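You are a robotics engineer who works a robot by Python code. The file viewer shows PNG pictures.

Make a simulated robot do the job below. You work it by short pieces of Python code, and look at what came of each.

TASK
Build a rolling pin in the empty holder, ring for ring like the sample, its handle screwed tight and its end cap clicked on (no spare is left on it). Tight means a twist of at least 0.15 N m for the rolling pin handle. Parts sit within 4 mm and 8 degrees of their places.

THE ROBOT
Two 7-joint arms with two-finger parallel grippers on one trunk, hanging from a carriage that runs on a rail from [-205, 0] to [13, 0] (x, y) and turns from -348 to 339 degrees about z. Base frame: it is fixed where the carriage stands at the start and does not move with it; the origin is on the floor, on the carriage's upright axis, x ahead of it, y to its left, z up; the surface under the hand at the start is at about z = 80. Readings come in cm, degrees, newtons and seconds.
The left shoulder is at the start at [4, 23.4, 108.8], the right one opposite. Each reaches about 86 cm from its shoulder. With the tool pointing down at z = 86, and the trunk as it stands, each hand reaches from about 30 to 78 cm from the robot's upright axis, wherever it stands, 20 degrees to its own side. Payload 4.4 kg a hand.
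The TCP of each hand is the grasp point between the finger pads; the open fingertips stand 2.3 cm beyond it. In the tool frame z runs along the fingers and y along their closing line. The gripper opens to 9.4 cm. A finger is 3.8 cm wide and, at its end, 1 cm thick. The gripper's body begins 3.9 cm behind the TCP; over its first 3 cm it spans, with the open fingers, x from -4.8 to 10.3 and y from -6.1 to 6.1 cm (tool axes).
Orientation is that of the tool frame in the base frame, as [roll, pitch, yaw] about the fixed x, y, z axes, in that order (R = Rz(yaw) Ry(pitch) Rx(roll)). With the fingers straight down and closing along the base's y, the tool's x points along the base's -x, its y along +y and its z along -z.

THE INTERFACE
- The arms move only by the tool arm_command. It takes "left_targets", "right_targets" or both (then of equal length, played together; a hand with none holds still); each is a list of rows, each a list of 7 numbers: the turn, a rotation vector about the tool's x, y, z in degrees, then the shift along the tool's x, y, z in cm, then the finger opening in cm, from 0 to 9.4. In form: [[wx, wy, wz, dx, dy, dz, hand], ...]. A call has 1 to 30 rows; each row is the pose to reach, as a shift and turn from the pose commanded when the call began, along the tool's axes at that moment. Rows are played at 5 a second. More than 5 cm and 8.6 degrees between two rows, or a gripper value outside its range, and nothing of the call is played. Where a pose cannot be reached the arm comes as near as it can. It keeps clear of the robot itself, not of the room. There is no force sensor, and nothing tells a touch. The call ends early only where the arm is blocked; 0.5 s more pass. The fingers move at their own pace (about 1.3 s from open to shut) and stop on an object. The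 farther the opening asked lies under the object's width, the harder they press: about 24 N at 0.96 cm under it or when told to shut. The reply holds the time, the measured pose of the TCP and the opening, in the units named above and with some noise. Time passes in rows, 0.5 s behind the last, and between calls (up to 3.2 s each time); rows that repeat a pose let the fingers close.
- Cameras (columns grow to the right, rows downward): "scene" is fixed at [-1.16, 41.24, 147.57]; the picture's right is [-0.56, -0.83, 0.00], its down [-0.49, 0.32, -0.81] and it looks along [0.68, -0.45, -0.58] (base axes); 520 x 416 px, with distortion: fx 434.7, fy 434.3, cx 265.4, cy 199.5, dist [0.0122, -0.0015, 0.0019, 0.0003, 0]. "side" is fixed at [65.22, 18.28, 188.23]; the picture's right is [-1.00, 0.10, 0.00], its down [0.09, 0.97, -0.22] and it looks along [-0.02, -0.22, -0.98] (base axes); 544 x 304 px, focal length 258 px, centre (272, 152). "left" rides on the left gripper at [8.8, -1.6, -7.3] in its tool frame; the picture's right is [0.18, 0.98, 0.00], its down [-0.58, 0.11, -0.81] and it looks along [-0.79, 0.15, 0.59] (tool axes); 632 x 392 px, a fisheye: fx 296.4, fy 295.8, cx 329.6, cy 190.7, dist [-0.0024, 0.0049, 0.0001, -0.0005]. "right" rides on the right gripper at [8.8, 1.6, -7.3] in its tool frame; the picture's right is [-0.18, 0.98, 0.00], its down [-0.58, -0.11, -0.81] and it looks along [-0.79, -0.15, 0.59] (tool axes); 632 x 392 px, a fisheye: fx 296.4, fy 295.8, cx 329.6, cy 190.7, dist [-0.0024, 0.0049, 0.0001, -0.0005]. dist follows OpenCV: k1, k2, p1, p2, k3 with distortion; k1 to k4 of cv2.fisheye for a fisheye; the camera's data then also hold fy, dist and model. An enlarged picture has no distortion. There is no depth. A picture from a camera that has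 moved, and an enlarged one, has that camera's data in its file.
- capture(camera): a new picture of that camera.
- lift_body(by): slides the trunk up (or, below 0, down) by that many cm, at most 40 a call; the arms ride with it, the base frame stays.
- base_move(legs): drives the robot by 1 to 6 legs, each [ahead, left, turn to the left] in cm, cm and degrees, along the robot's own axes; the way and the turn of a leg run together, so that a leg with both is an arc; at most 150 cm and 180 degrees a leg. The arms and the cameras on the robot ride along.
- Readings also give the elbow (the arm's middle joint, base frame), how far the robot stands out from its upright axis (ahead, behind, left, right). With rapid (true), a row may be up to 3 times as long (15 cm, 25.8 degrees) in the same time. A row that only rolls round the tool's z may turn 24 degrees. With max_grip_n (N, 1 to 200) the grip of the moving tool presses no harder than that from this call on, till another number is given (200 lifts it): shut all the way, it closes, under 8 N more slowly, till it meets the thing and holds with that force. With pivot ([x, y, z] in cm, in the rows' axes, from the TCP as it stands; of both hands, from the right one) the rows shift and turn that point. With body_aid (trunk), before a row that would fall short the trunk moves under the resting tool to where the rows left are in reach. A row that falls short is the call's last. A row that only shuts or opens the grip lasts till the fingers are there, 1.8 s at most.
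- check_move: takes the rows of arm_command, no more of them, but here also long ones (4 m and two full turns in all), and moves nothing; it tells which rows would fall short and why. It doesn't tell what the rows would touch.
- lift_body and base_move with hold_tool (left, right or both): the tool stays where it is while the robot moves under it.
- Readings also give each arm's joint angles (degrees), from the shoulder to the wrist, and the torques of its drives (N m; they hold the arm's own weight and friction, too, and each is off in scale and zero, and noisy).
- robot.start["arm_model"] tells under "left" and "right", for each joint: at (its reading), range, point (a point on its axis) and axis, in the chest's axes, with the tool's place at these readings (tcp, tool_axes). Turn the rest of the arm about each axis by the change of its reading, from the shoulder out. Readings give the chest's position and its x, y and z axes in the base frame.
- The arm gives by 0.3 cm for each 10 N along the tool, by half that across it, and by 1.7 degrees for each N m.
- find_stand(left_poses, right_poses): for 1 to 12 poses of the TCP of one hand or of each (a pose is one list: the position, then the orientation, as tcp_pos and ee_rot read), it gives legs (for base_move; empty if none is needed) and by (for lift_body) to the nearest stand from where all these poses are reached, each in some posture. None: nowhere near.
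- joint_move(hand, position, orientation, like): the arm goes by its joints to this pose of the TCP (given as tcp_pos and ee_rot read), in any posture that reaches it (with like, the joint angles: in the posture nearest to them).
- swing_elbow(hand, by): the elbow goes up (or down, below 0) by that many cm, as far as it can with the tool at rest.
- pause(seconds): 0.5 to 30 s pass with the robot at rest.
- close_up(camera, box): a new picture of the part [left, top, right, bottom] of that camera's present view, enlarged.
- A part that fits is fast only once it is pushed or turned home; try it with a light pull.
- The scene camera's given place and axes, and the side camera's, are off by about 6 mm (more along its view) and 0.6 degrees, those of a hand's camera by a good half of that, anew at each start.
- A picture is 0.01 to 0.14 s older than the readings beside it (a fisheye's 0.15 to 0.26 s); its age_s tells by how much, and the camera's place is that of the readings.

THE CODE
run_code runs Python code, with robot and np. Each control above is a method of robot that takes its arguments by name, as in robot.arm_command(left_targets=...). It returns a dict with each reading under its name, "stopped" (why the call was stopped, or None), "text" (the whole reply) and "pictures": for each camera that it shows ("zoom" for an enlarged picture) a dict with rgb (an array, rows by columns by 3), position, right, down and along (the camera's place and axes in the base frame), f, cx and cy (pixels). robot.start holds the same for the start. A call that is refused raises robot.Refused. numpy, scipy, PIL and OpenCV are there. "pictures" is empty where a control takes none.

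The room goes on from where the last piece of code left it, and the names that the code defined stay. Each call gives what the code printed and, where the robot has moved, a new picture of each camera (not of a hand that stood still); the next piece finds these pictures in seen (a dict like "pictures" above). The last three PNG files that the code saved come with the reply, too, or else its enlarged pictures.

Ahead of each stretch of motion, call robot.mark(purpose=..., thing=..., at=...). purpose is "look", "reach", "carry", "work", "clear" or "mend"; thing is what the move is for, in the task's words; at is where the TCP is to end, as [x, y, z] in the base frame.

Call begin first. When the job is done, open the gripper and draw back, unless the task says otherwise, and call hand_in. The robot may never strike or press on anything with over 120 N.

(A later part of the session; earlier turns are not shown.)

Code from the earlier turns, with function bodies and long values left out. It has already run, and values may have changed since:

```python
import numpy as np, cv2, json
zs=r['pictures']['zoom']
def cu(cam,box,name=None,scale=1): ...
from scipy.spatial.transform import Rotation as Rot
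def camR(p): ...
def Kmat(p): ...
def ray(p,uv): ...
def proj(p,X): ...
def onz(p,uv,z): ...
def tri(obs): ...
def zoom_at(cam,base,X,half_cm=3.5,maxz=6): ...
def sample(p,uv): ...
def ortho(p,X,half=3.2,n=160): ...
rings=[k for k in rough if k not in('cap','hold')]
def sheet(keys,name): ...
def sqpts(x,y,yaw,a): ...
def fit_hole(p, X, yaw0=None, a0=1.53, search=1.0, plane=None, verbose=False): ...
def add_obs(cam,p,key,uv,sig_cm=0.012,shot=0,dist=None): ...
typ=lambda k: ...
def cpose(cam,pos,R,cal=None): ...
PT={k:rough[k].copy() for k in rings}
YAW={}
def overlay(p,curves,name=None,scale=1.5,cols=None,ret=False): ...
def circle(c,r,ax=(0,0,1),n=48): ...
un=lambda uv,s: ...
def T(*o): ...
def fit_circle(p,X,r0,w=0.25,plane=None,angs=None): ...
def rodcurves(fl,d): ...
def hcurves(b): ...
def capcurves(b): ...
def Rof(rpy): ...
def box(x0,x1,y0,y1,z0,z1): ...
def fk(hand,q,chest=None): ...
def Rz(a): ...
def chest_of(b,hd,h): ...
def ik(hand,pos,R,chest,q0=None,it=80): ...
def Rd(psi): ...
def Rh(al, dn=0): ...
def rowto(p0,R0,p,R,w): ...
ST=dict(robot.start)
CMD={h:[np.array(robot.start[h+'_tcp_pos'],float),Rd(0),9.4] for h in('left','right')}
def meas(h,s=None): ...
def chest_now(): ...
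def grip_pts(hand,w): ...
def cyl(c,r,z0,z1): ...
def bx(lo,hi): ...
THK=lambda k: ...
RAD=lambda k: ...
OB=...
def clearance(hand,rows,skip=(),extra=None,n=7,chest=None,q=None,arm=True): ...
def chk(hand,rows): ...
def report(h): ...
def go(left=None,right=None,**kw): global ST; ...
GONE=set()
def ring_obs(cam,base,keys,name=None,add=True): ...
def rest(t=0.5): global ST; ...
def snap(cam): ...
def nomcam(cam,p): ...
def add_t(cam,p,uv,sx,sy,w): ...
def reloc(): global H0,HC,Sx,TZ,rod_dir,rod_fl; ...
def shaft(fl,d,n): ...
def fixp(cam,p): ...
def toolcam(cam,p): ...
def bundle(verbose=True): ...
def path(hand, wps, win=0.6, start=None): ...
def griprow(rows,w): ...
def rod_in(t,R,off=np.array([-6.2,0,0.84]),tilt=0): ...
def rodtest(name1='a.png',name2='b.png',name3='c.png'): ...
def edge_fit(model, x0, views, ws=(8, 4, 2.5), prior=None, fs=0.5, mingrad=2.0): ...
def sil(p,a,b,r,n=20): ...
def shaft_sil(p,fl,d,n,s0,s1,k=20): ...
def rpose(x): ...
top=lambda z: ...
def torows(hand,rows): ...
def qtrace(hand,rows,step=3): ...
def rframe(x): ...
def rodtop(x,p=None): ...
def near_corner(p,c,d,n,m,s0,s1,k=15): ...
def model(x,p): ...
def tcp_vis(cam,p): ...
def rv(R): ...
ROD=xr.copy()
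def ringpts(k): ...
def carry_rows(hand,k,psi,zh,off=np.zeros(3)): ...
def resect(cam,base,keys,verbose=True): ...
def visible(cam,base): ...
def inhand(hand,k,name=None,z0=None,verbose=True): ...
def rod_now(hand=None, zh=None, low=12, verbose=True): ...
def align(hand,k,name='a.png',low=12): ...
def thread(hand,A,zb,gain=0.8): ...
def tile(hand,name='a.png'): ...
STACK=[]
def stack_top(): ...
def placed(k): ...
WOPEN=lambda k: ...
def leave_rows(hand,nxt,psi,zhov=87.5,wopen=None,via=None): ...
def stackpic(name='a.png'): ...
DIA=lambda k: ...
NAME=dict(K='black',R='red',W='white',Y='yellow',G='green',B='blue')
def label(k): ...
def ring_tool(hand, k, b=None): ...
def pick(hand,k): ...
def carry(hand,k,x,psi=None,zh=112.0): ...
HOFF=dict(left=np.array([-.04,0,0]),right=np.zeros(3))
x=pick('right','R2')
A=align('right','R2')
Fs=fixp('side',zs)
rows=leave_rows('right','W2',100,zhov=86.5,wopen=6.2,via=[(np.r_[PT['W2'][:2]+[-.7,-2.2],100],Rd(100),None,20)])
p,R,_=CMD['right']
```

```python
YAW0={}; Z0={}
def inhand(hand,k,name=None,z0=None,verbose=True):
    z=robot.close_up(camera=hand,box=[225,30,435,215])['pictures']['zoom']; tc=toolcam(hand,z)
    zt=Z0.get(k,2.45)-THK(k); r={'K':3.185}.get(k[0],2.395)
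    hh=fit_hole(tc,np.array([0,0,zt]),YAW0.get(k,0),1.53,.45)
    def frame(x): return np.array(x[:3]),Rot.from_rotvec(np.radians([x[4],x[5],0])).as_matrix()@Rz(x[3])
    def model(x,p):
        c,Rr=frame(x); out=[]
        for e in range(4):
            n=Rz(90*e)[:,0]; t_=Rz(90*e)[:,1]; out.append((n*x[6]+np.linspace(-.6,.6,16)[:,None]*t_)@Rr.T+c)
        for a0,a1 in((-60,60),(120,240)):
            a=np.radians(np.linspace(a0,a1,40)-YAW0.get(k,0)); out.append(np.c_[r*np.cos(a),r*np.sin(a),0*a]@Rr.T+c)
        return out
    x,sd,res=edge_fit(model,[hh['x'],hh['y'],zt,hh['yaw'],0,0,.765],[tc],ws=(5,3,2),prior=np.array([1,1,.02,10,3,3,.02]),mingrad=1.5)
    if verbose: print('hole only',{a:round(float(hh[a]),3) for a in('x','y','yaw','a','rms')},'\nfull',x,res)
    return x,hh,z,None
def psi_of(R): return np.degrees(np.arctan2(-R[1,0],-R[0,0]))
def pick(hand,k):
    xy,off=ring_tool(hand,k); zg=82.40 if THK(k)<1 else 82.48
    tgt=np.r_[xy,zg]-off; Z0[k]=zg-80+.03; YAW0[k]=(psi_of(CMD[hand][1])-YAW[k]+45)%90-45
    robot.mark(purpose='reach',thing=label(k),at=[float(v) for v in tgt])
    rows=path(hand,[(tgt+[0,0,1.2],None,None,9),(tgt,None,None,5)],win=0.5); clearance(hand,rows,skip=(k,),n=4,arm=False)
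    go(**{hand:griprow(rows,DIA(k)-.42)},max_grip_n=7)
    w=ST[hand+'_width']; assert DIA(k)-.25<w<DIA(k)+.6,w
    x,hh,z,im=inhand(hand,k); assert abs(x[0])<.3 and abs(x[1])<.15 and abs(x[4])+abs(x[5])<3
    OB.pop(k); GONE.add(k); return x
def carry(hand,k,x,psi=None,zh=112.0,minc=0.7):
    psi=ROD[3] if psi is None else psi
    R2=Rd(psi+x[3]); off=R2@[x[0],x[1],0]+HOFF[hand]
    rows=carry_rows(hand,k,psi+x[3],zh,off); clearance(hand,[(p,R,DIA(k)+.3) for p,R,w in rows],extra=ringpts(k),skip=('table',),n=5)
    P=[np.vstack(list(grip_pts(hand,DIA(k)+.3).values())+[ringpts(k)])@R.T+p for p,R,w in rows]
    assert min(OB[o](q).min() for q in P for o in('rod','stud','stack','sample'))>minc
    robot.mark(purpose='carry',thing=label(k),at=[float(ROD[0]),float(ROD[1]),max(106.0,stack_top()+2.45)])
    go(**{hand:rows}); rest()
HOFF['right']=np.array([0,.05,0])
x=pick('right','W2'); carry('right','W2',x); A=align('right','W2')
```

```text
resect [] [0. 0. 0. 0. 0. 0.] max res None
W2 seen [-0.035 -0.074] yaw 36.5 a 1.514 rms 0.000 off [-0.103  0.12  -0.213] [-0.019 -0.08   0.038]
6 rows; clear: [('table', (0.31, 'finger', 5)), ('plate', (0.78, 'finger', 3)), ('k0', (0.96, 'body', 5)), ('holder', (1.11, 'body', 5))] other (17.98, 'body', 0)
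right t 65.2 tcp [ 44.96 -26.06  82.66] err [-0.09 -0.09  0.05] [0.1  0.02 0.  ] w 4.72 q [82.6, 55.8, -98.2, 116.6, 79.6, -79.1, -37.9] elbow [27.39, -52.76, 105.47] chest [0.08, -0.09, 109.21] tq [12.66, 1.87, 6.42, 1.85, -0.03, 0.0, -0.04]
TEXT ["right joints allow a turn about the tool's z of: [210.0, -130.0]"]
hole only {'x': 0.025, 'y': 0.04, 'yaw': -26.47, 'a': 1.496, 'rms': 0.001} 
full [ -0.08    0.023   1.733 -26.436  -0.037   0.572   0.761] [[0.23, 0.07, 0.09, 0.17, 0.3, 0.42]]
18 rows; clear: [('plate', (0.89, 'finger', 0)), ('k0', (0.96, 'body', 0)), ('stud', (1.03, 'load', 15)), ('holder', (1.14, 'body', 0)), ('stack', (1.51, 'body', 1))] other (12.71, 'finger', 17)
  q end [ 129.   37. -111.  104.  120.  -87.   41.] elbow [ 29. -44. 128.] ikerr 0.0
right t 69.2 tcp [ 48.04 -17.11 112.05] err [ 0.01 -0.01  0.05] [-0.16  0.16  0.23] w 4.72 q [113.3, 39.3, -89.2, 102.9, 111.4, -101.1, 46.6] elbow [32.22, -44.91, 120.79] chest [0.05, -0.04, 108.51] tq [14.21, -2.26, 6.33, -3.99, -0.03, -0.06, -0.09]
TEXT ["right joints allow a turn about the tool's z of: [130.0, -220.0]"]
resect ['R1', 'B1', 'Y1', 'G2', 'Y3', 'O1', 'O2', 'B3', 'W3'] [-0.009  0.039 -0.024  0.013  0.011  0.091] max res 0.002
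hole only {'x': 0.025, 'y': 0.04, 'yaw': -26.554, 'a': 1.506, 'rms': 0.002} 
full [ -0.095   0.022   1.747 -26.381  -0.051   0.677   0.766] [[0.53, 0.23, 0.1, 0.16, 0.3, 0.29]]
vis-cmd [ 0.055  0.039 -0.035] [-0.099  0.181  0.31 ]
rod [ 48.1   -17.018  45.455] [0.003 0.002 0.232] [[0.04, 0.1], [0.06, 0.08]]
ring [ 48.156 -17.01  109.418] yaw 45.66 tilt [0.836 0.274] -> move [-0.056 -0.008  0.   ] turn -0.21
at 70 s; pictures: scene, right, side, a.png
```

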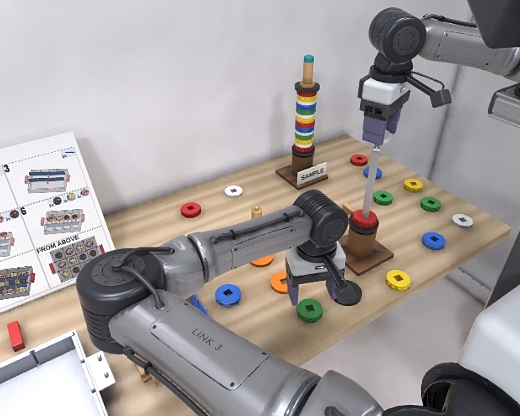

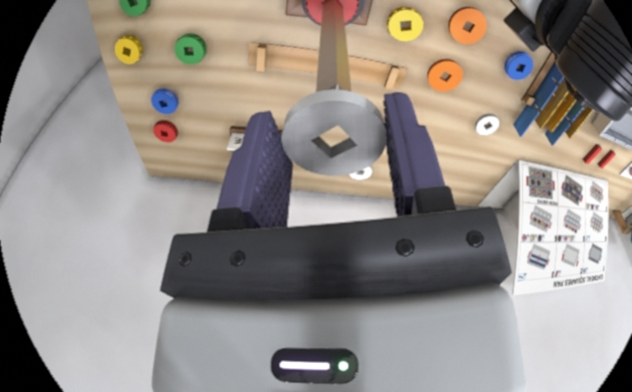

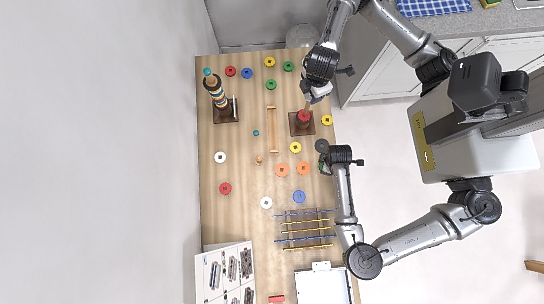

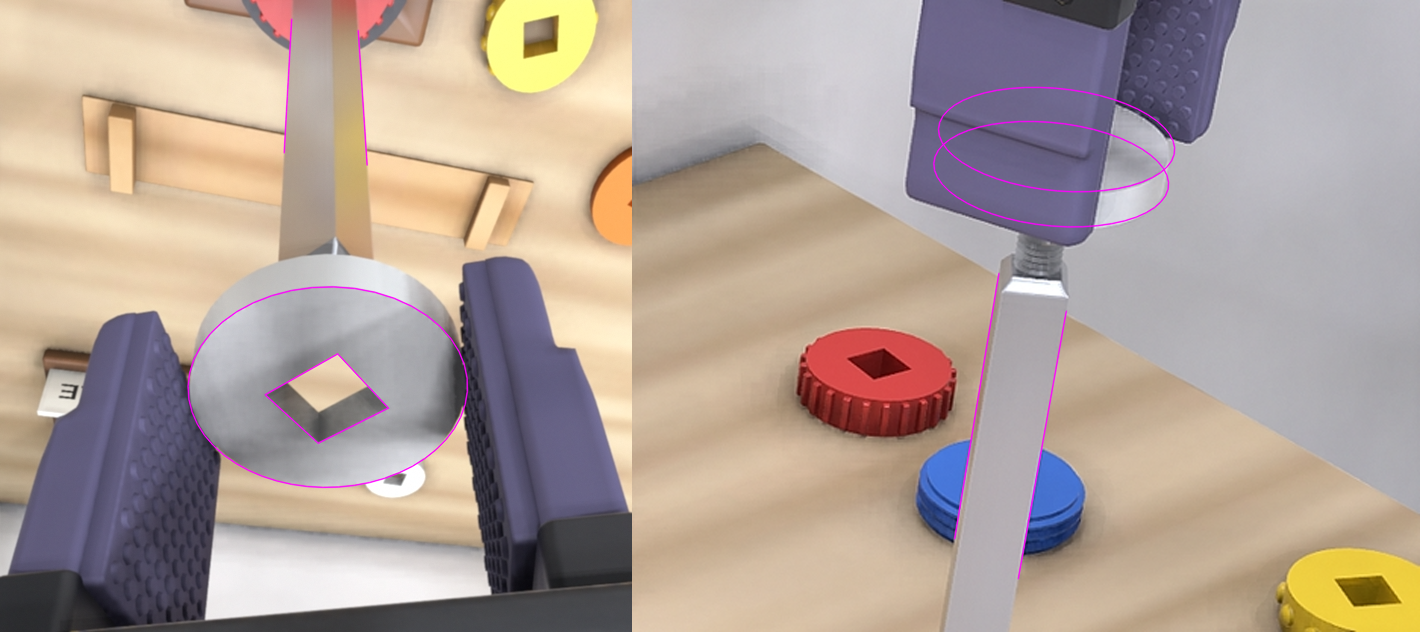

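```python
Z0['W2']=2.6; A=align('right','W2','b.png')
thread('right',A,103.6); tile('right')
```

```text
resect ['R1', 'B1', 'Y1', 'G2', 'Y3', 'O1', 'O2', 'B3', 'W3'] [-0.008  0.037 -0.025  0.011  0.009  0.091] max res 0.003
hole only {'x': -0.141, 'y': 0.013, 'yaw': -26.561, 'a': 1.532, 'rms': 0.003} 
full [ -0.173   0.008   1.831 -26.544  -0.033   0.042   0.77 ] [[0.18, 0.2, 0.05, 0.11, 0.15, 0.09]]
vis-cmd [ 0.054  0.039 -0.035] [-0.099  0.178  0.308]
rod [ 48.099 -17.017  45.468] [0.003 0.002 0.232] [[0.06, 0.11], [0.07, 0.06]]
ring [ 48.232 -16.996 109.333] yaw 45.83 tilt [0.229 0.082] -> move [-0.133 -0.02   0.   ] turn -0.36
right t 71.8 tcp [ 47.98 -17.1  106.2 ] err [ 0.06  0.01 -0.07] [-0.   -0.    0.09] w 4.72 q [108.1, 41.2, -90.9, 107.6, 106.5, -96.4, 48.6] elbow [32.63, -45.73, 118.16] chest [0.05, -0.04, 108.51] tq [13.69, -0.77, 6.89, -2.91, -0.07, -0.06, -0.04]
TEXT ["right joints allow a turn about the tool's z of: [130.0, -220.0]"]
at 72 s; pictures: scene, right, side, b.png, a.png
```

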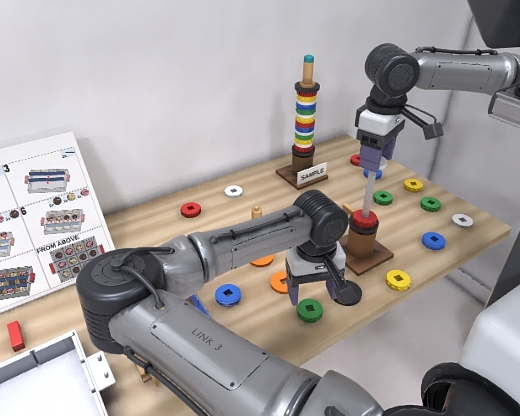

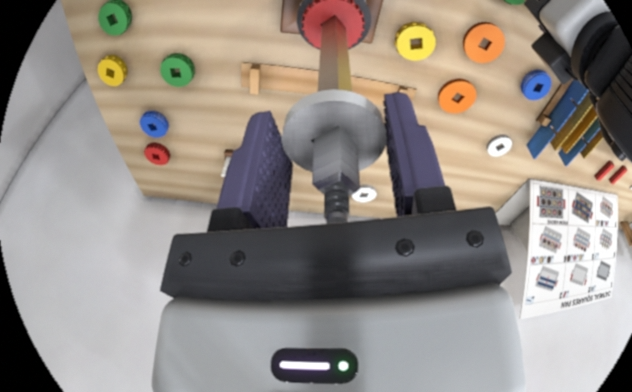

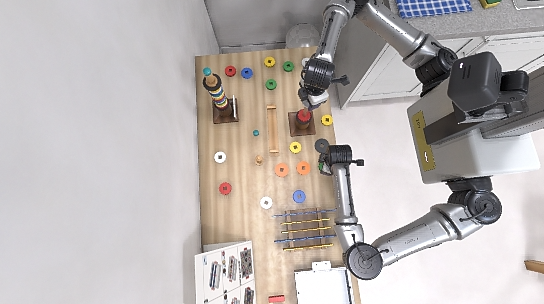

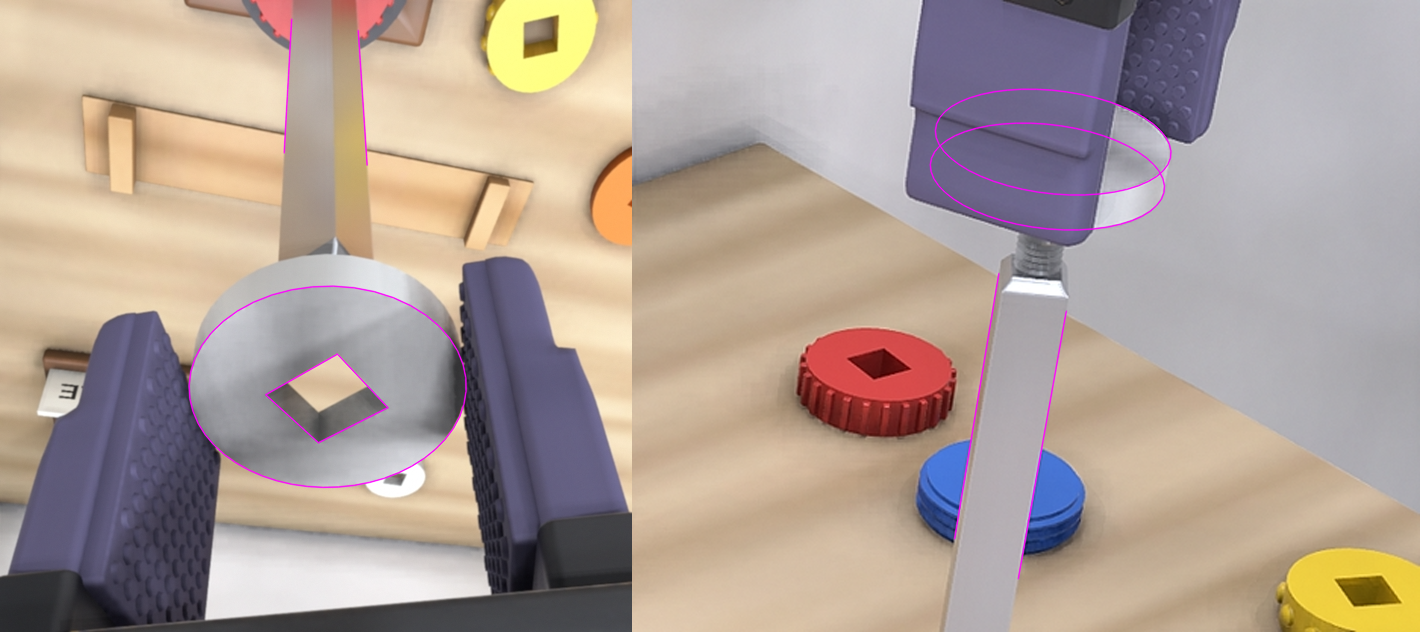

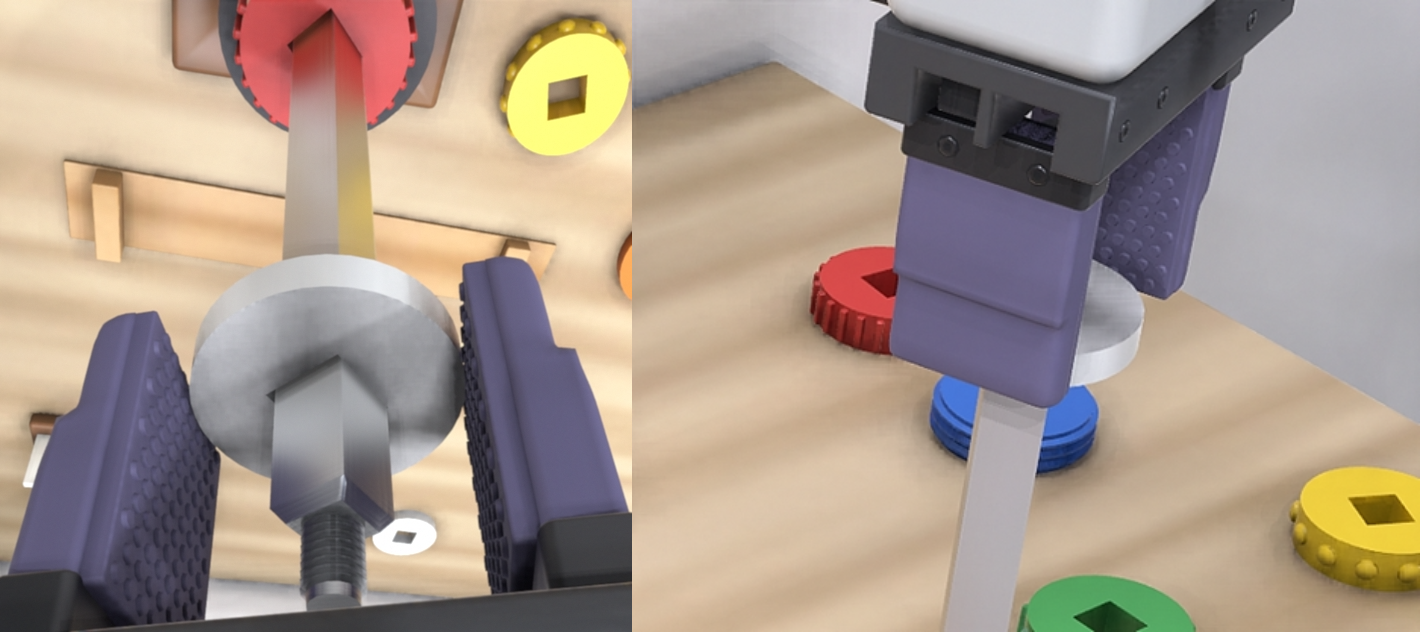

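```python
def inhand(hand,k,name=None,z0=None,verbose=True):
    z=robot.close_up(camera=hand,box=[225,30,435,215])['pictures']['zoom']; tc=toolcam(hand,z)
    zt=Z0.get(k,2.45)-THK(k); r={'K':3.185}.get(k[0],2.392)
    hh=fit_hole(tc,np.array([0,0,zt]),YAW0.get(k,0),1.53,.45)
    def frame(x): return np.array(x[:3]),Rot.from_rotvec(np.radians([x[4],x[5],0])).as_matrix()@Rz(x[3])
    def model(x,p):
        c,Rr=frame(x); out=[]
        for e in range(4):
            n=Rz(90*e)[:,0]; t_=Rz(90*e)[:,1]; out.append((n*x[6]+np.linspace(-.6,.6,16)[:,None]*t_)@Rr.T+c)
        for a0,a1 in((-65,65),(115,245)):
            a=np.radians(np.linspace(a0,a1,40)-YAW0.get(k,0)); out.append(np.c_[r*np.cos(a),r*np.sin(a),0*a]@Rr.T+c)
        return out
    x,sd,res=edge_fit(model,[hh['x'],hh['y'],zt,hh['yaw'],0,0,.765],[tc],ws=(6,4,3,2),prior=np.array([1,1,.06,10,3,3,.02]),mingrad=1.5)
    if verbose: print('in hand',x,'a %.3f'%hh['a'],res)
    return x,hh,z,None
def visible(cam,base,held=True):
    out=[]
    for k in rings:
        if k in GONE: continue
        u,v=proj(fixp(cam,base),PT[k])[0]
        if 20<u<612 and 3<v<215 and np.hypot(u-330,v-190)<310 and not(185<u<470 and v>85 and (held or not 265<u<385)): out.append(k)
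    return sorted(out,key=lambda k:np.linalg.norm(PT[k]-base['position']))[:6]
def ring_tool(hand,k,b=None):
    b=b or snap(hand); ob=resect(hand,b,list(dict.fromkeys([k]+visible(hand,b,False))))
    z=fixp(hand,zoom_at(hand,fixp(hand,b),PT[k],3.0)); h=fit_hole(z,PT[k],YAW[k],1.52,.6)
    t,R=tcp_vis(hand,b); off=t-CMD[hand][0]
    print(k,'seen',(np.array([h['x'],h['y']])-PT[k][:2]).round(3),'yaw %.1f a %.3f rms %.3f'%(h['yaw'],h['a'],h['rms']),'off',off,rv(R@CMD[hand][1].T))
    assert h['rms']<0.012 and np.hypot(h['x']-PT[k][0],h['y']-PT[k][1])<0.3
    off=np.clip(off,[-.15,-.15,-.04],[.15,.15,.04])*(1 if len(ob)>=3 else .4)
    return np.array([h['x'],h['y']]),off
def safe(hand,rows,minc=0.8,obs=('rod','stud','stack','sample','holder','handle','k0')):
    P=[np.vstack(list(grip_pts(hand,w).values()))@R.T+p for p,R,w in rows]
    m=min(OB[o](q).min() for q in P for o in obs if o in OB); assert m>minc,m
def release(hand,k,nxt,psi,**kw):
    rows=leave_rows(hand,nxt,psi,**kw); lab=label(k); placed(k); clearance(hand,rows[3:],n=5); safe(hand,rows[5:])
    r=robot.check_move(**{hand+'_targets':torows(hand,rows)}); assert 'every row is in reach' in r['text'],r['text']
    robot.mark(purpose='clear',thing=lab,at=[float(v) for v in rows[-1][0]])
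    go(**{hand:rows}); rest()
release('right','W2','Y2',YAW['Y2'],zhov=86.5,via=[(np.r_[PT['Y2'][:2]+[-1,0],100],Rd(YAW['Y2']),None,20)]); stackpic('b.png')
x=pick('right','Y2'); carry('right','Y2',x); A=align('right','Y2')
```

```text
14 rows; clear: [('rod', (2.21, 'finger', 0)), ('stud', (2.46, 'finger', 2)), ('Y2', (2.86, 'finger', 13)), ('stack', (3.4, 'body', 13)), ('table', (4.2, 'finger', 13))] other (8.4, 'wrist', 11)
  q end [  98.   46. -111.  133.   84.  -75.   98.] elbow [ 32. -49. 111.] ikerr 0.0
right t 75.9 tcp [ 36.87 -17.27  86.43] err [ 0.06  0.08 -0.07] [-0.14 -0.18  0.23] w 6.43 q [93.9, 46.9, -106.9, 133.1, 82.0, -78.0, 97.2] elbow [31.78, -48.88, 110.12] chest [0.06, 0.01, 108.89] tq [12.07, -0.25, 6.02, 1.23, -0.05, -0.09, -0.09]
TEXT ["right joints allow a turn about the tool's z of: [70.0, -270.0]"]
resect ['Y2', 'K1', 'B2', 'Y3', 'O2', 'O1'] [ 0.02  -0.048  0.124  0.018  0.086  0.084] max res 0.003
Y2 seen [-0.003 -0.001] yaw -10.9 a 1.533 rms 0.000 off [-0.017  0.024 -0.043] [-0.068 -0.097  0.364]
6 rows; clear: [('table', (0.22, 'finger', 5)), ('k0', (2.64, 'body', 3)), ('holder', (2.77, 'body', 5)), ('plate', (2.92, 'finger', 3))] other (9.45, 'body', 1)
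right t 79.2 tcp [ 36.85 -17.37  82.44] err [ 0.03  0.   -0.08] [-0.04 -0.2  -0.17] w 5.1 q [89.2, 46.2, -109.7, 131.2, 75.7, -75.4, 98.0] elbow [32.1, -48.32, 107.68] chest [0.02, -0.1, 109.08] tq [11.95, 0.33, 5.76, 2.45, -0.02, 0.01, -0.06]
TEXT ["right joints allow a turn about the tool's z of: [70.0, -270.0]"]
in hand [ 0.074  0.013  1.076 -0.04   0.019  0.43   0.764] a 1.529 [[0.18, 0.05, 0.12, 0.11, 0.1, 0.08]]
16 rows; clear: [('stud', (1.05, 'load', 13)), ('rod', (2.32, 'load', 15)), ('k0', (2.64, 'body', 0)), ('holder', (2.77, 'body', 0)), ('plate', (3.02, 'load', 0))] other (8.32, 'wrist', 3)
  q end [ 129.   37. -111.  103.  120.  -87.   14.] elbow [ 29. -44. 128.] ikerr 0.0
right t 82.7 tcp [ 48.18 -17.01 112.03] err [ 0.02 -0.01  0.03] [-0.07 -0.21 -0.07] w 5.1 q [112.7, 39.3, -88.5, 103.0, 110.9, -101.3, 20.6] elbow [32.48, -44.76, 120.74] chest [0.04, -0.05, 108.75] tq [14.52, -1.5, 6.44, -3.29, -0.16, 0.01, -0.03]
TEXT ["right joints allow a turn about the tool's z of: [170.0, -190.0]"]
resect ['Y3', 'O2', 'B1', 'R1'] [-0.075 -0.01   0.011 -0.033 -0.011  0.058] max res 0.008
in hand [ 0.047  0.007  1.101 -0.139 -0.064  0.138  0.766] a 1.532 [[0.14, 0.04, 0.11, 0.15, 0.19, 0.13]]
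vis-cmd [-0.014  0.081 -0.104] [-0.202  0.018  0.038]
rod [ 48.078 -16.992  45.238] [0.003 0.002 0.166] [[0.1, 0.12], [0.07, 0.11]]
ring [ 48.103 -16.962 109.395] yaw 45.55 tilt [0.161 0.256] -> move [-0.026 -0.031  0.   ] turn -0.31
at 83 s; pictures: scene, right, side, b.png, a.png
```

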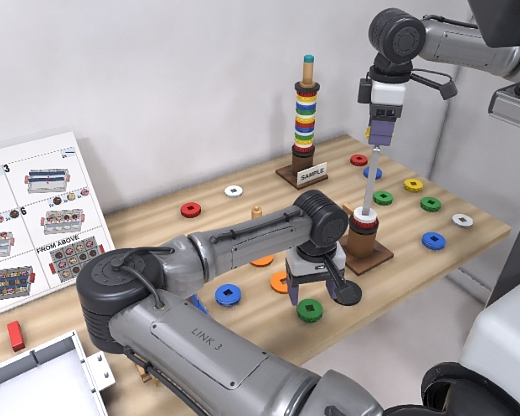

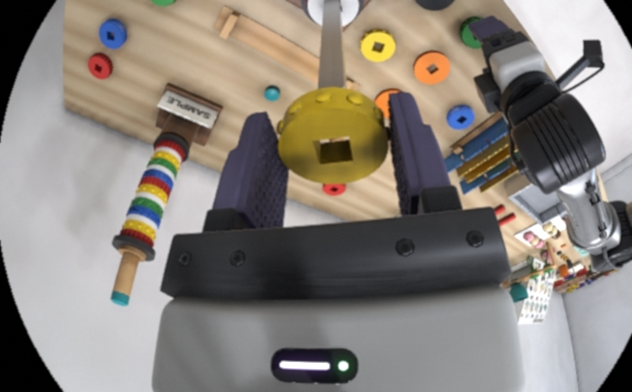

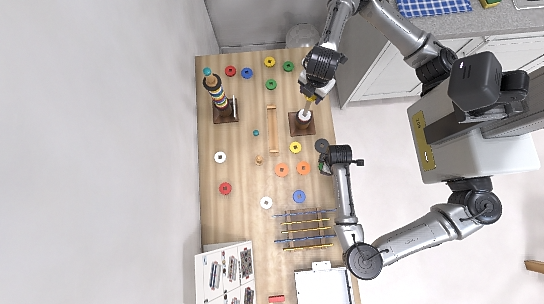

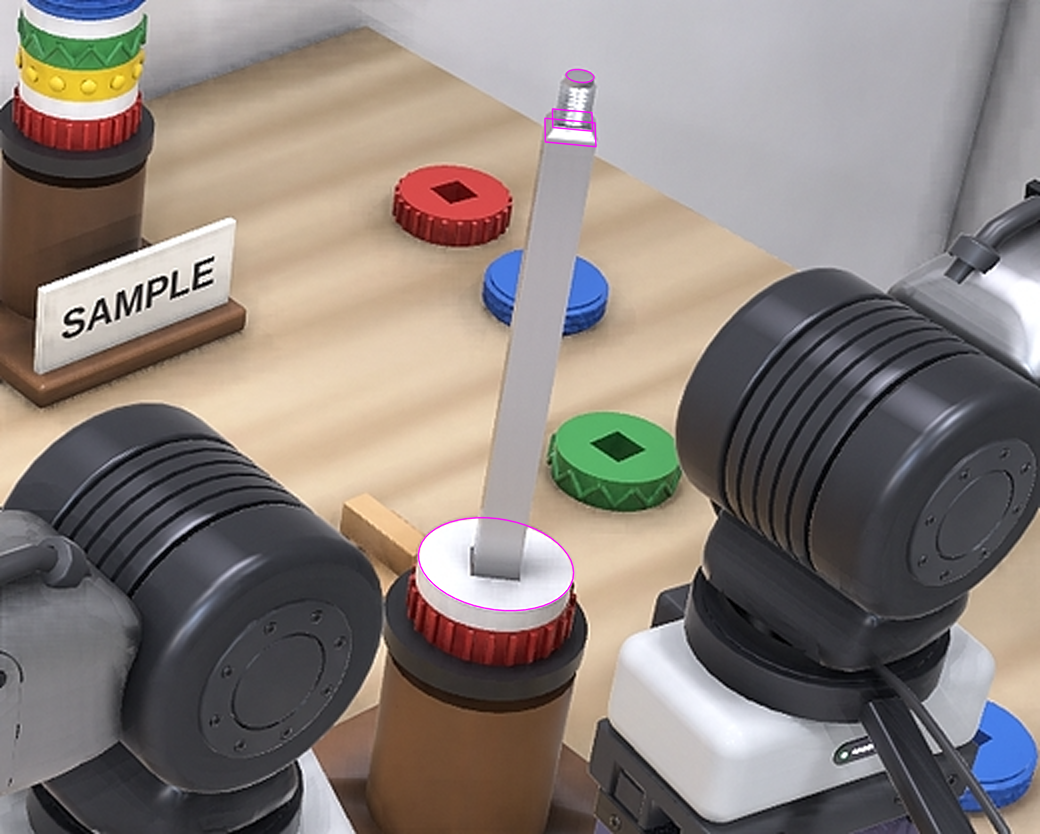

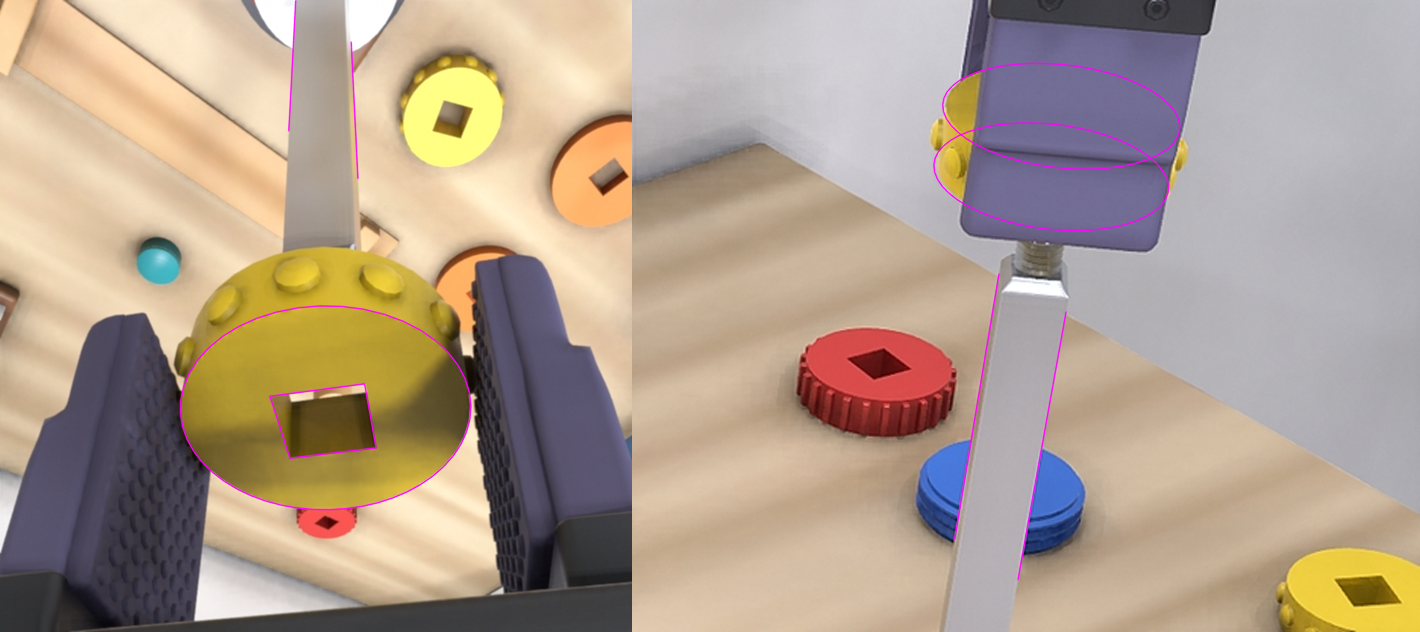

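```python
thread('right',A,103.6); tile('right')
```

```text
right t 85.2 tcp [ 48.01 -16.98 106.2 ] err [-0.13  0.05 -0.01] [-0.14 -0.28  0.24] w 5.1 q [108.4, 40.8, -91.4, 107.5, 106.4, -96.0, 22.0] elbow [32.84, -45.38, 118.2] chest [-0.02, 0.13, 108.73] tq [14.49, -0.87, 6.47, -2.71, -0.06, 0.09, 0.03]
TEXT ["right joints allow a turn about the tool's z of: [170.0, -190.0]"]
at 85 s; pictures: scene, right, side, a.png
```

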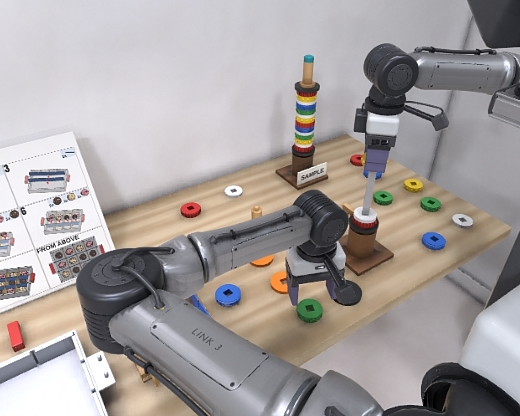

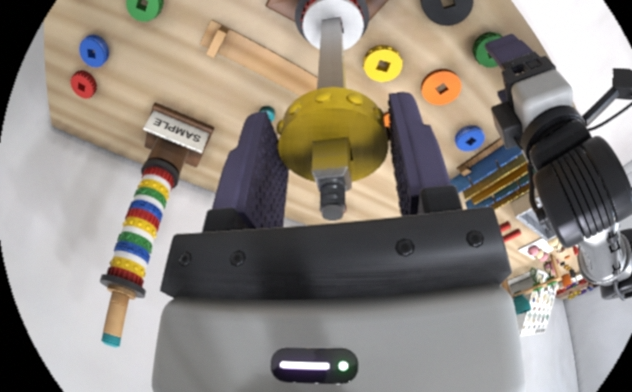

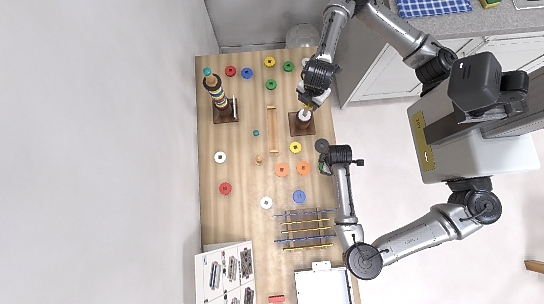

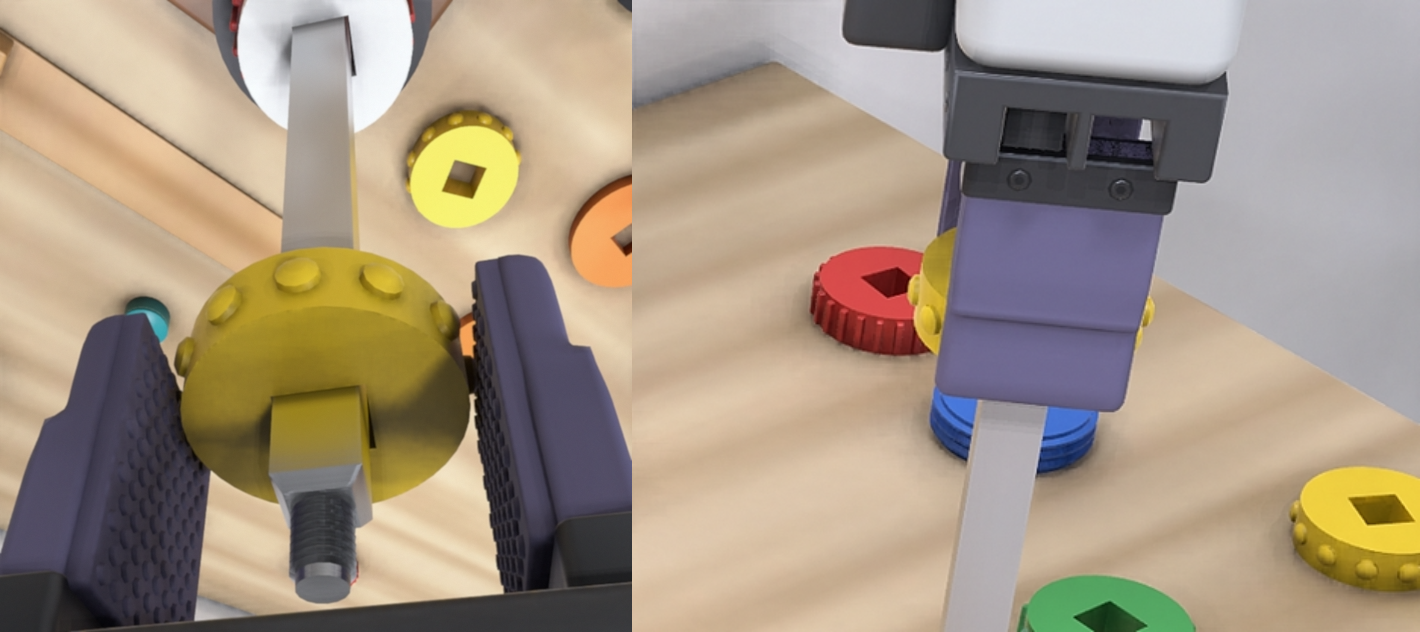

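```python
def report(h):
    p,R=meas(h); print(h,'t',ST['time'],'tcp',p,'err',(p-CMD[h][0]).round(2),np.degrees(Rot.from_matrix(R@CMD[h][1].T).as_rotvec()).round(2),'w',ST[h+'_width'],'q',np.round(ST[h+'_joint angles']).astype(int),'tq',ST[h+'_joint torques'])
def go(left=None,right=None,**kw):
    global ST
    rr={h:r for h,r in(('left',left),('right',right)) if r}
    n=max(len(r) for r in rr.values()); rr={h:list(r)+[r[-1]]*(n-len(r)) for h,r in rr.items()}
    s=robot.arm_command(**{h+'_targets':torows(h,r) for h,r in rr.items()},**kw)
    ST={**ST,**s}
    for h,r in rr.items(): CMD[h]=[np.array(r[-1][0],float),r[-1][1],r[-1][2]]; report(h)
    if s['stopped']: print('STOPPED',s['stopped'],s['text']); raise RuntimeError('stopped')
    extra=[l for l in s['text'].split('\n') if l.split(':')[0] not in robot.start and 'joints allow' not in l]
    if extra: print('TEXT',extra)
    for h in rr: assert np.linalg.norm(meas(h)[0]-CMD[h][0])<.6,'off target'
    return s
def do_ring(hand,k,psi=None):
    global A
    x=pick(hand,k); carry(hand,k,x,psi); low=min(12,ROD[2]-stack_top()-1)
    A=align(hand,k,'b.png',low)
    assert np.linalg.norm(A['d'])<.25 and abs(A['dyaw'])<2.5 and np.hypot(*(A['rod'][:2]-ROD[:2]))<.2
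    thread(hand,A,max(103.6,stack_top()+.12)); tile(hand,'c.png')
release('right','Y2','W1',YAW['W1']+90); stackpic('a.png')
do_ring('left','G3')
```

```text
15 rows; clear: [('stud', (1.7, 'finger', 2)), ('rod', (2.04, 'finger', 0)), ('G1', (4.12, 'finger', 14)), ('W1', (4.47, 'finger', 14)), ('table', (5.2, 'finger', 14))] other (11.36, 'finger', 0)
  q end [ 101.   81. -111.  111.   88.  -80.  -43.] elbow [ 13. -60. 109.] ikerr 0.0
right t 89.7 tcp [ 42.09 -46.27  87.43] err [-0.04 -0.05 -0.07] [0.12 0.07 0.13] w 6.39 q [ 90  81 -98 112  87 -82 -43] tq [8.25, -0.31, 6.68, 1.24, -0.15, 0.05, -0.02]
resect ['G3', 'K1', 'O2', 'B3'] [ 0.002  0.05   0.053 -0.08   0.012  0.055] max res 0.003
G3 seen [0.002 0.003] yaw -22.2 a 1.533 rms 0.001 off [-0.086 -0.082  0.   ] [-0.103 -0.061  0.155]
6 rows; clear: [('table', (0.18, 'finger', 5)), ('K1', (1.57, 'finger', 3)), ('O2', (3.51, 'finger', 5)), ('B3', (8.94, 'finger', 5))] other (33.11, 'cam', 0)
left t 93.1 tcp [40.86  3.07 82.47] err [ 0.08 -0.08 -0.01] [-0.13 -0.06  0.36] w 5.09 q [ 81  24 -97 115  78 -84  70] tq [15.25, 1.8, 5.84, 2.56, -0.07, -0.15, 0.21]
in hand [ 0.04  -0.003  1.127  0.164 -0.016  0.215  0.765] a 1.525 [[0.18, 0.05, 0.14, 0.05, 0.18, 0.09]]
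17 rows; clear: [('stud', (1.04, 'load', 14)), ('K1', (2.2, 'finger', 0)), ('rod', (2.32, 'load', 16)), ('O2', (3.31, 'load', 0)), ('stack', (9.37, 'finger', 6))] other (17.72, 'cam', 16)
  q end [ 120.  -11. -101.   64.  124.  -90.  117.] elbow [ 35.  13. 127.] ikerr 0.0
left t 96.8 tcp [ 48.03 -16.91 111.97] err [-0.13  0.06 -0.03] [ 0.21 -0.07 -0.17] w 5.09 q [ 108  -11  -82   63  104 -102  123] tq [16.95, 5.76, 6.03, -2.34, -0.05, 0.03, 0.19]
resect ['K1', 'Y3'] [-0.045  0.089  0.01  -0.102 -0.051 -0.015] max res 0.002
in hand [ 0.016 -0.001  1.155  0.032 -0.092  0.038  0.769] a 1.530 [[0.15, 0.04, 0.11, 0.24, 0.23, 0.07]]
vis-cmd [-0.134 -0.032  0.003] [ 0.375 -0.108 -0.206]
rod [ 48.092 -17.011  45.079] [0.002 0.003 0.187] [[0.12, 0.18], [0.16, 0.23]]
ring [ 48.022 -16.995 109.448] yaw 45.34 tilt [-0.016 -0.413] -> move [ 0.071 -0.016  0.   ] turn -0.26
left t 99.4 tcp [ 48.15 -16.98 106.16] err [-0.07  0.    0.01] [ 0.21 -0.21  0.08] w 5.09 q [103 -10 -85  69 101 -98 125] tq [16.73, 5.93, 5.58, -1.48, -0.09, 0.07, 0.1]
at 99 s; pictures: scene, right, left, side, a.png, b.png, c.png
```

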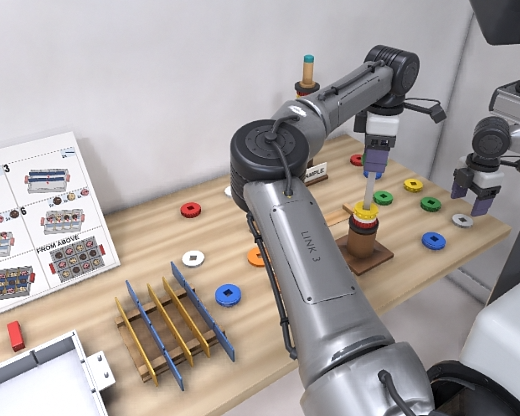

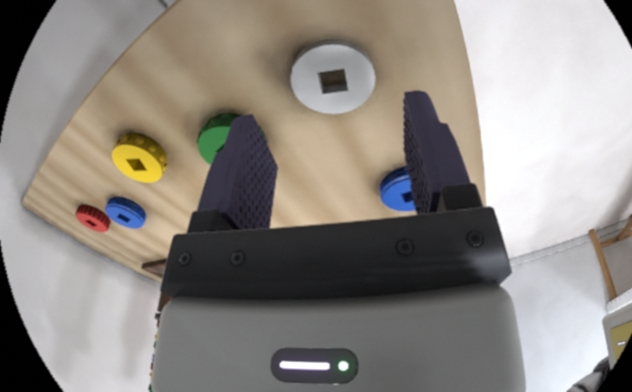

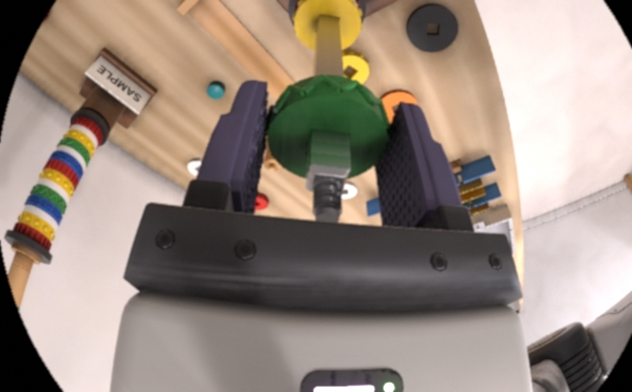

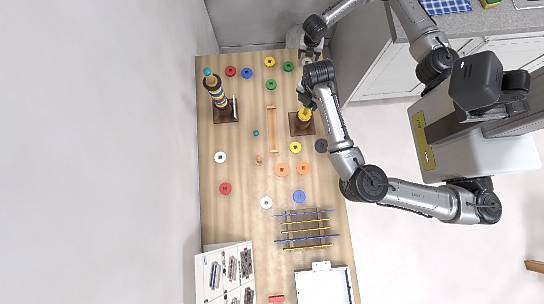

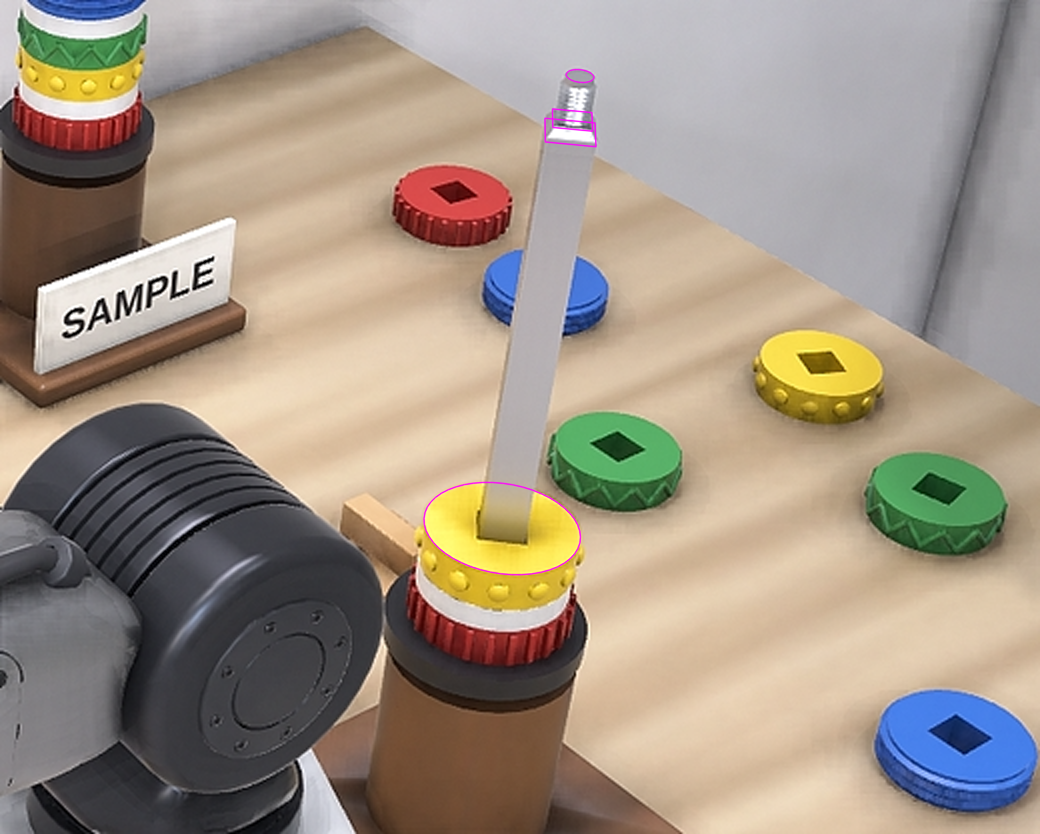

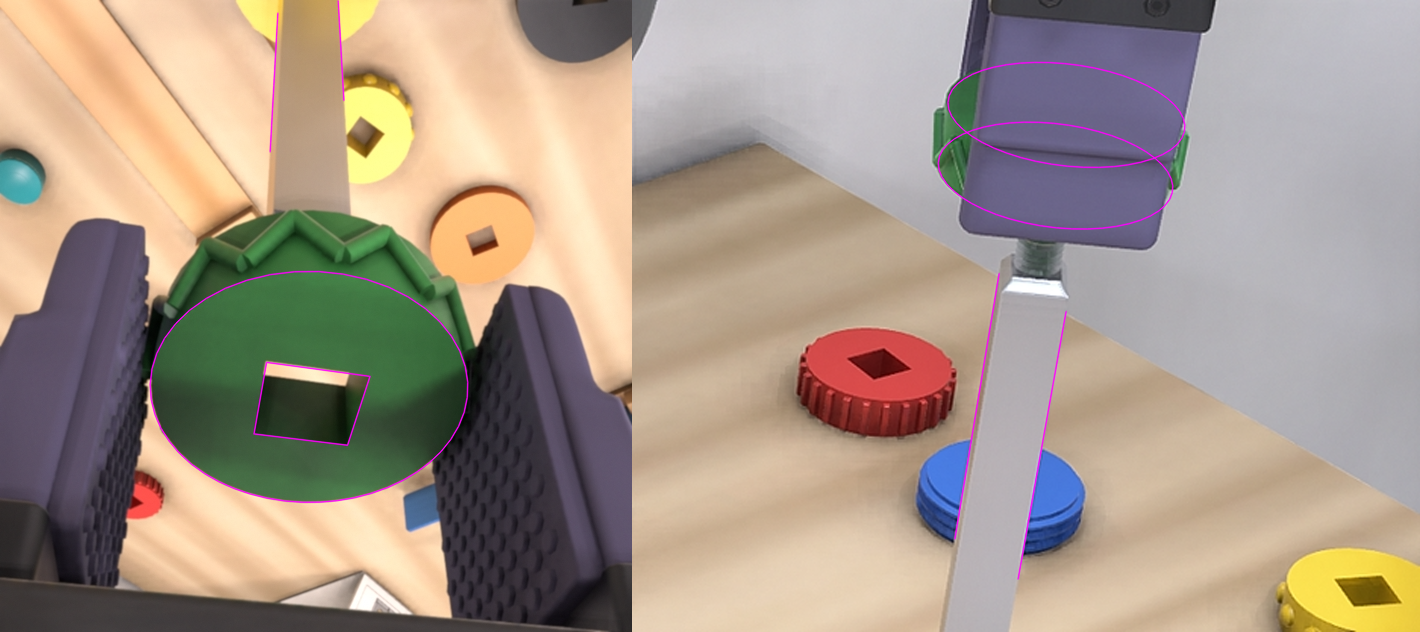

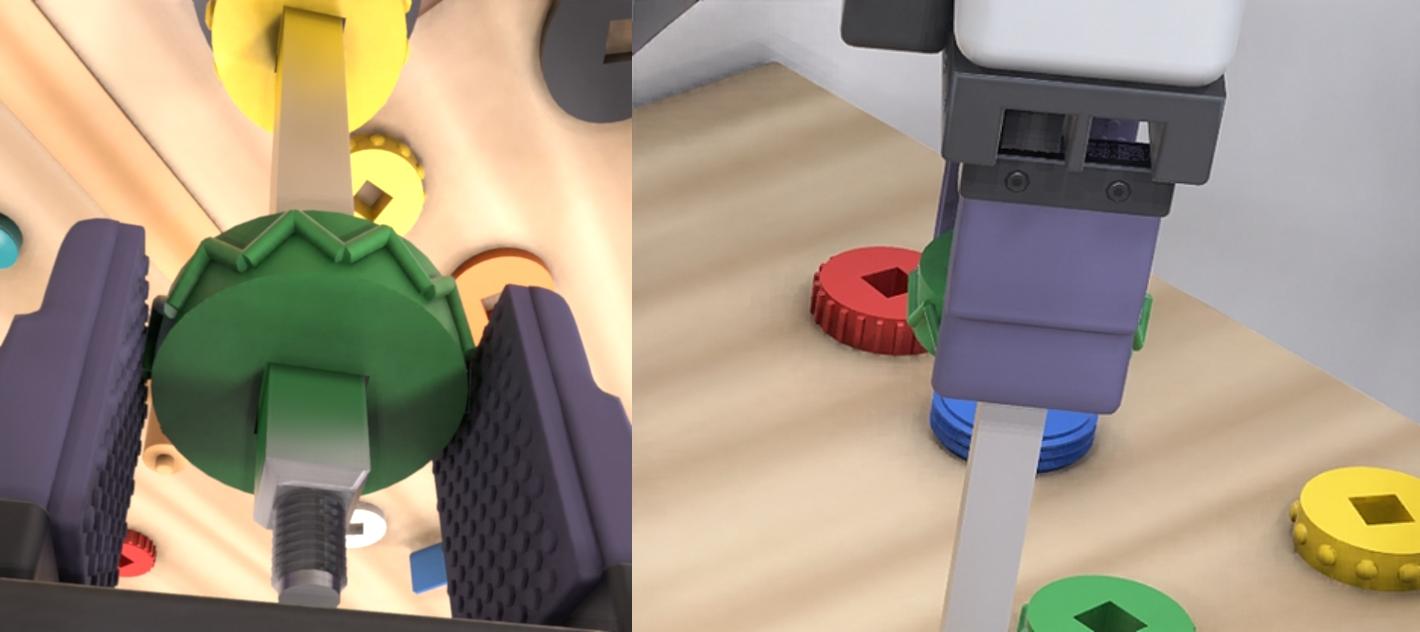

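```python
HOFF['left']=np.array([-.08,-.02,0]); HOFF['right']=np.array([0,.07,0])
release('left','G3','B3',YAW['B3'],wopen=6.3); stackpic('a.png')
do_ring('right','W1')
```

```text
16 rows; clear: [('rack', (0.5, 'finger', 15)), ('stud', (1.64, 'finger', 2)), ('rod', (2.13, 'finger', 0)), ('B3', (3.83, 'finger', 15)), ('table', (5.2, 'finger', 15))] other (15.97, 'cam', 0)
  q end [  99.   33. -111.  100.   95.  -73.   73.] elbow [ 37.  41. 113.] ikerr 0.0
left t 104.1 tcp [52.82 14.43 87.4 ] err [-0.05  0.07 -0.1 ] [-0.08 -0.11 -0.02] w 6.28 q [ 84  35 -90 100  85 -87  73] tq [16.32, 2.04, 5.89, 1.46, -0.19, -0.03, 0.07]
resect ['W1', 'Y1'] [ 0.029  0.156 -0.01  -0.038  0.003 -0.015] max res 0.001
W1 seen [0.    0.003] yaw -16.5 a 1.535 rms 0.000 off [ 0.033  0.029 -0.037] [0.092 0.022 0.266]
6 rows; clear: [('table', (0.11, 'finger', 5)), ('G1', (1.58, 'finger', 5)), ('B2', (7.05, 'finger', 3)), ('Y1', (9.77, 'finger', 5))] other (48.3, 'body', 0)
right t 107.6 tcp [ 42.11 -46.05  82.39] err [-0.    0.18 -0.02] [ 0.1  -0.03  0.13] w 4.73 q [  86   80 -103  110   84  -74  -42] tq [8.97, 1.67, 7.16, 0.93, 0.03, -0.07, -0.12]
in hand [ 0.121  0.01   1.532 -0.065  0.014  0.151  0.764] a 1.540 [[0.04, 0.11, 0.08, 0.3, 0.17, 0.07]]
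18 rows; clear: [('stud', (1.04, 'load', 15)), ('G1', (2.1, 'finger', 0)), ('rod', (2.32, 'load', 17)), ('B2', (6.71, 'finger', 3)), ('counter', (9.57, 'upper', 0))] other (22.79, 'finger', 17)
  q end [ 129.   37. -111.  103.  121.  -87.   14.] elbow [ 29. -44. 128.] ikerr 0.0
right t 111.4 tcp [ 48.19 -16.85 112.01] err [0.   0.14 0.01] [0.   0.   0.25] w 4.72 q [ 112   39  -88  103  111 -101   21] tq [14.1, -1.17, 6.91, -2.93, -0.04, 0.02, -0.03]
resect ['Y3', 'O2', 'B1', 'R1'] [ 0.06   0.02  -0.078  0.004  0.021 -0.005] max res 0.004
in hand [0.102 0.009 1.547 0.161 0.015 0.098 0.767] a 1.546 [[0.1, 0.21, 0.05, 0.46, 0.18, 0.25]]
vis-cmd [-0.054  0.072 -0.073] [ 0.248 -0.022  0.211]
rod [ 48.102 -17.021  45.615] [0.003 0.002 0.167] [[0.04, 0.1], [0.15, 0.08]]
ring [ 48.055 -16.974 109.58 ] yaw 45.40 tilt [ 0.037 -0.167] -> move [ 0.047 -0.046  0.   ] turn 0.22
right t 114.0 tcp [ 48.1  -17.02 105.99] err [-0.12  0.01 -0.03] [ 0.07 -0.07  0.03] w 4.72 q [108  41 -91 107 106 -96  22] tq [14.33, -1.5, 6.63, -2.65, -0.13, -0.03, -0.03]
at 114 s; pictures: scene, right, left, side, a.png, b.png, c.png
```

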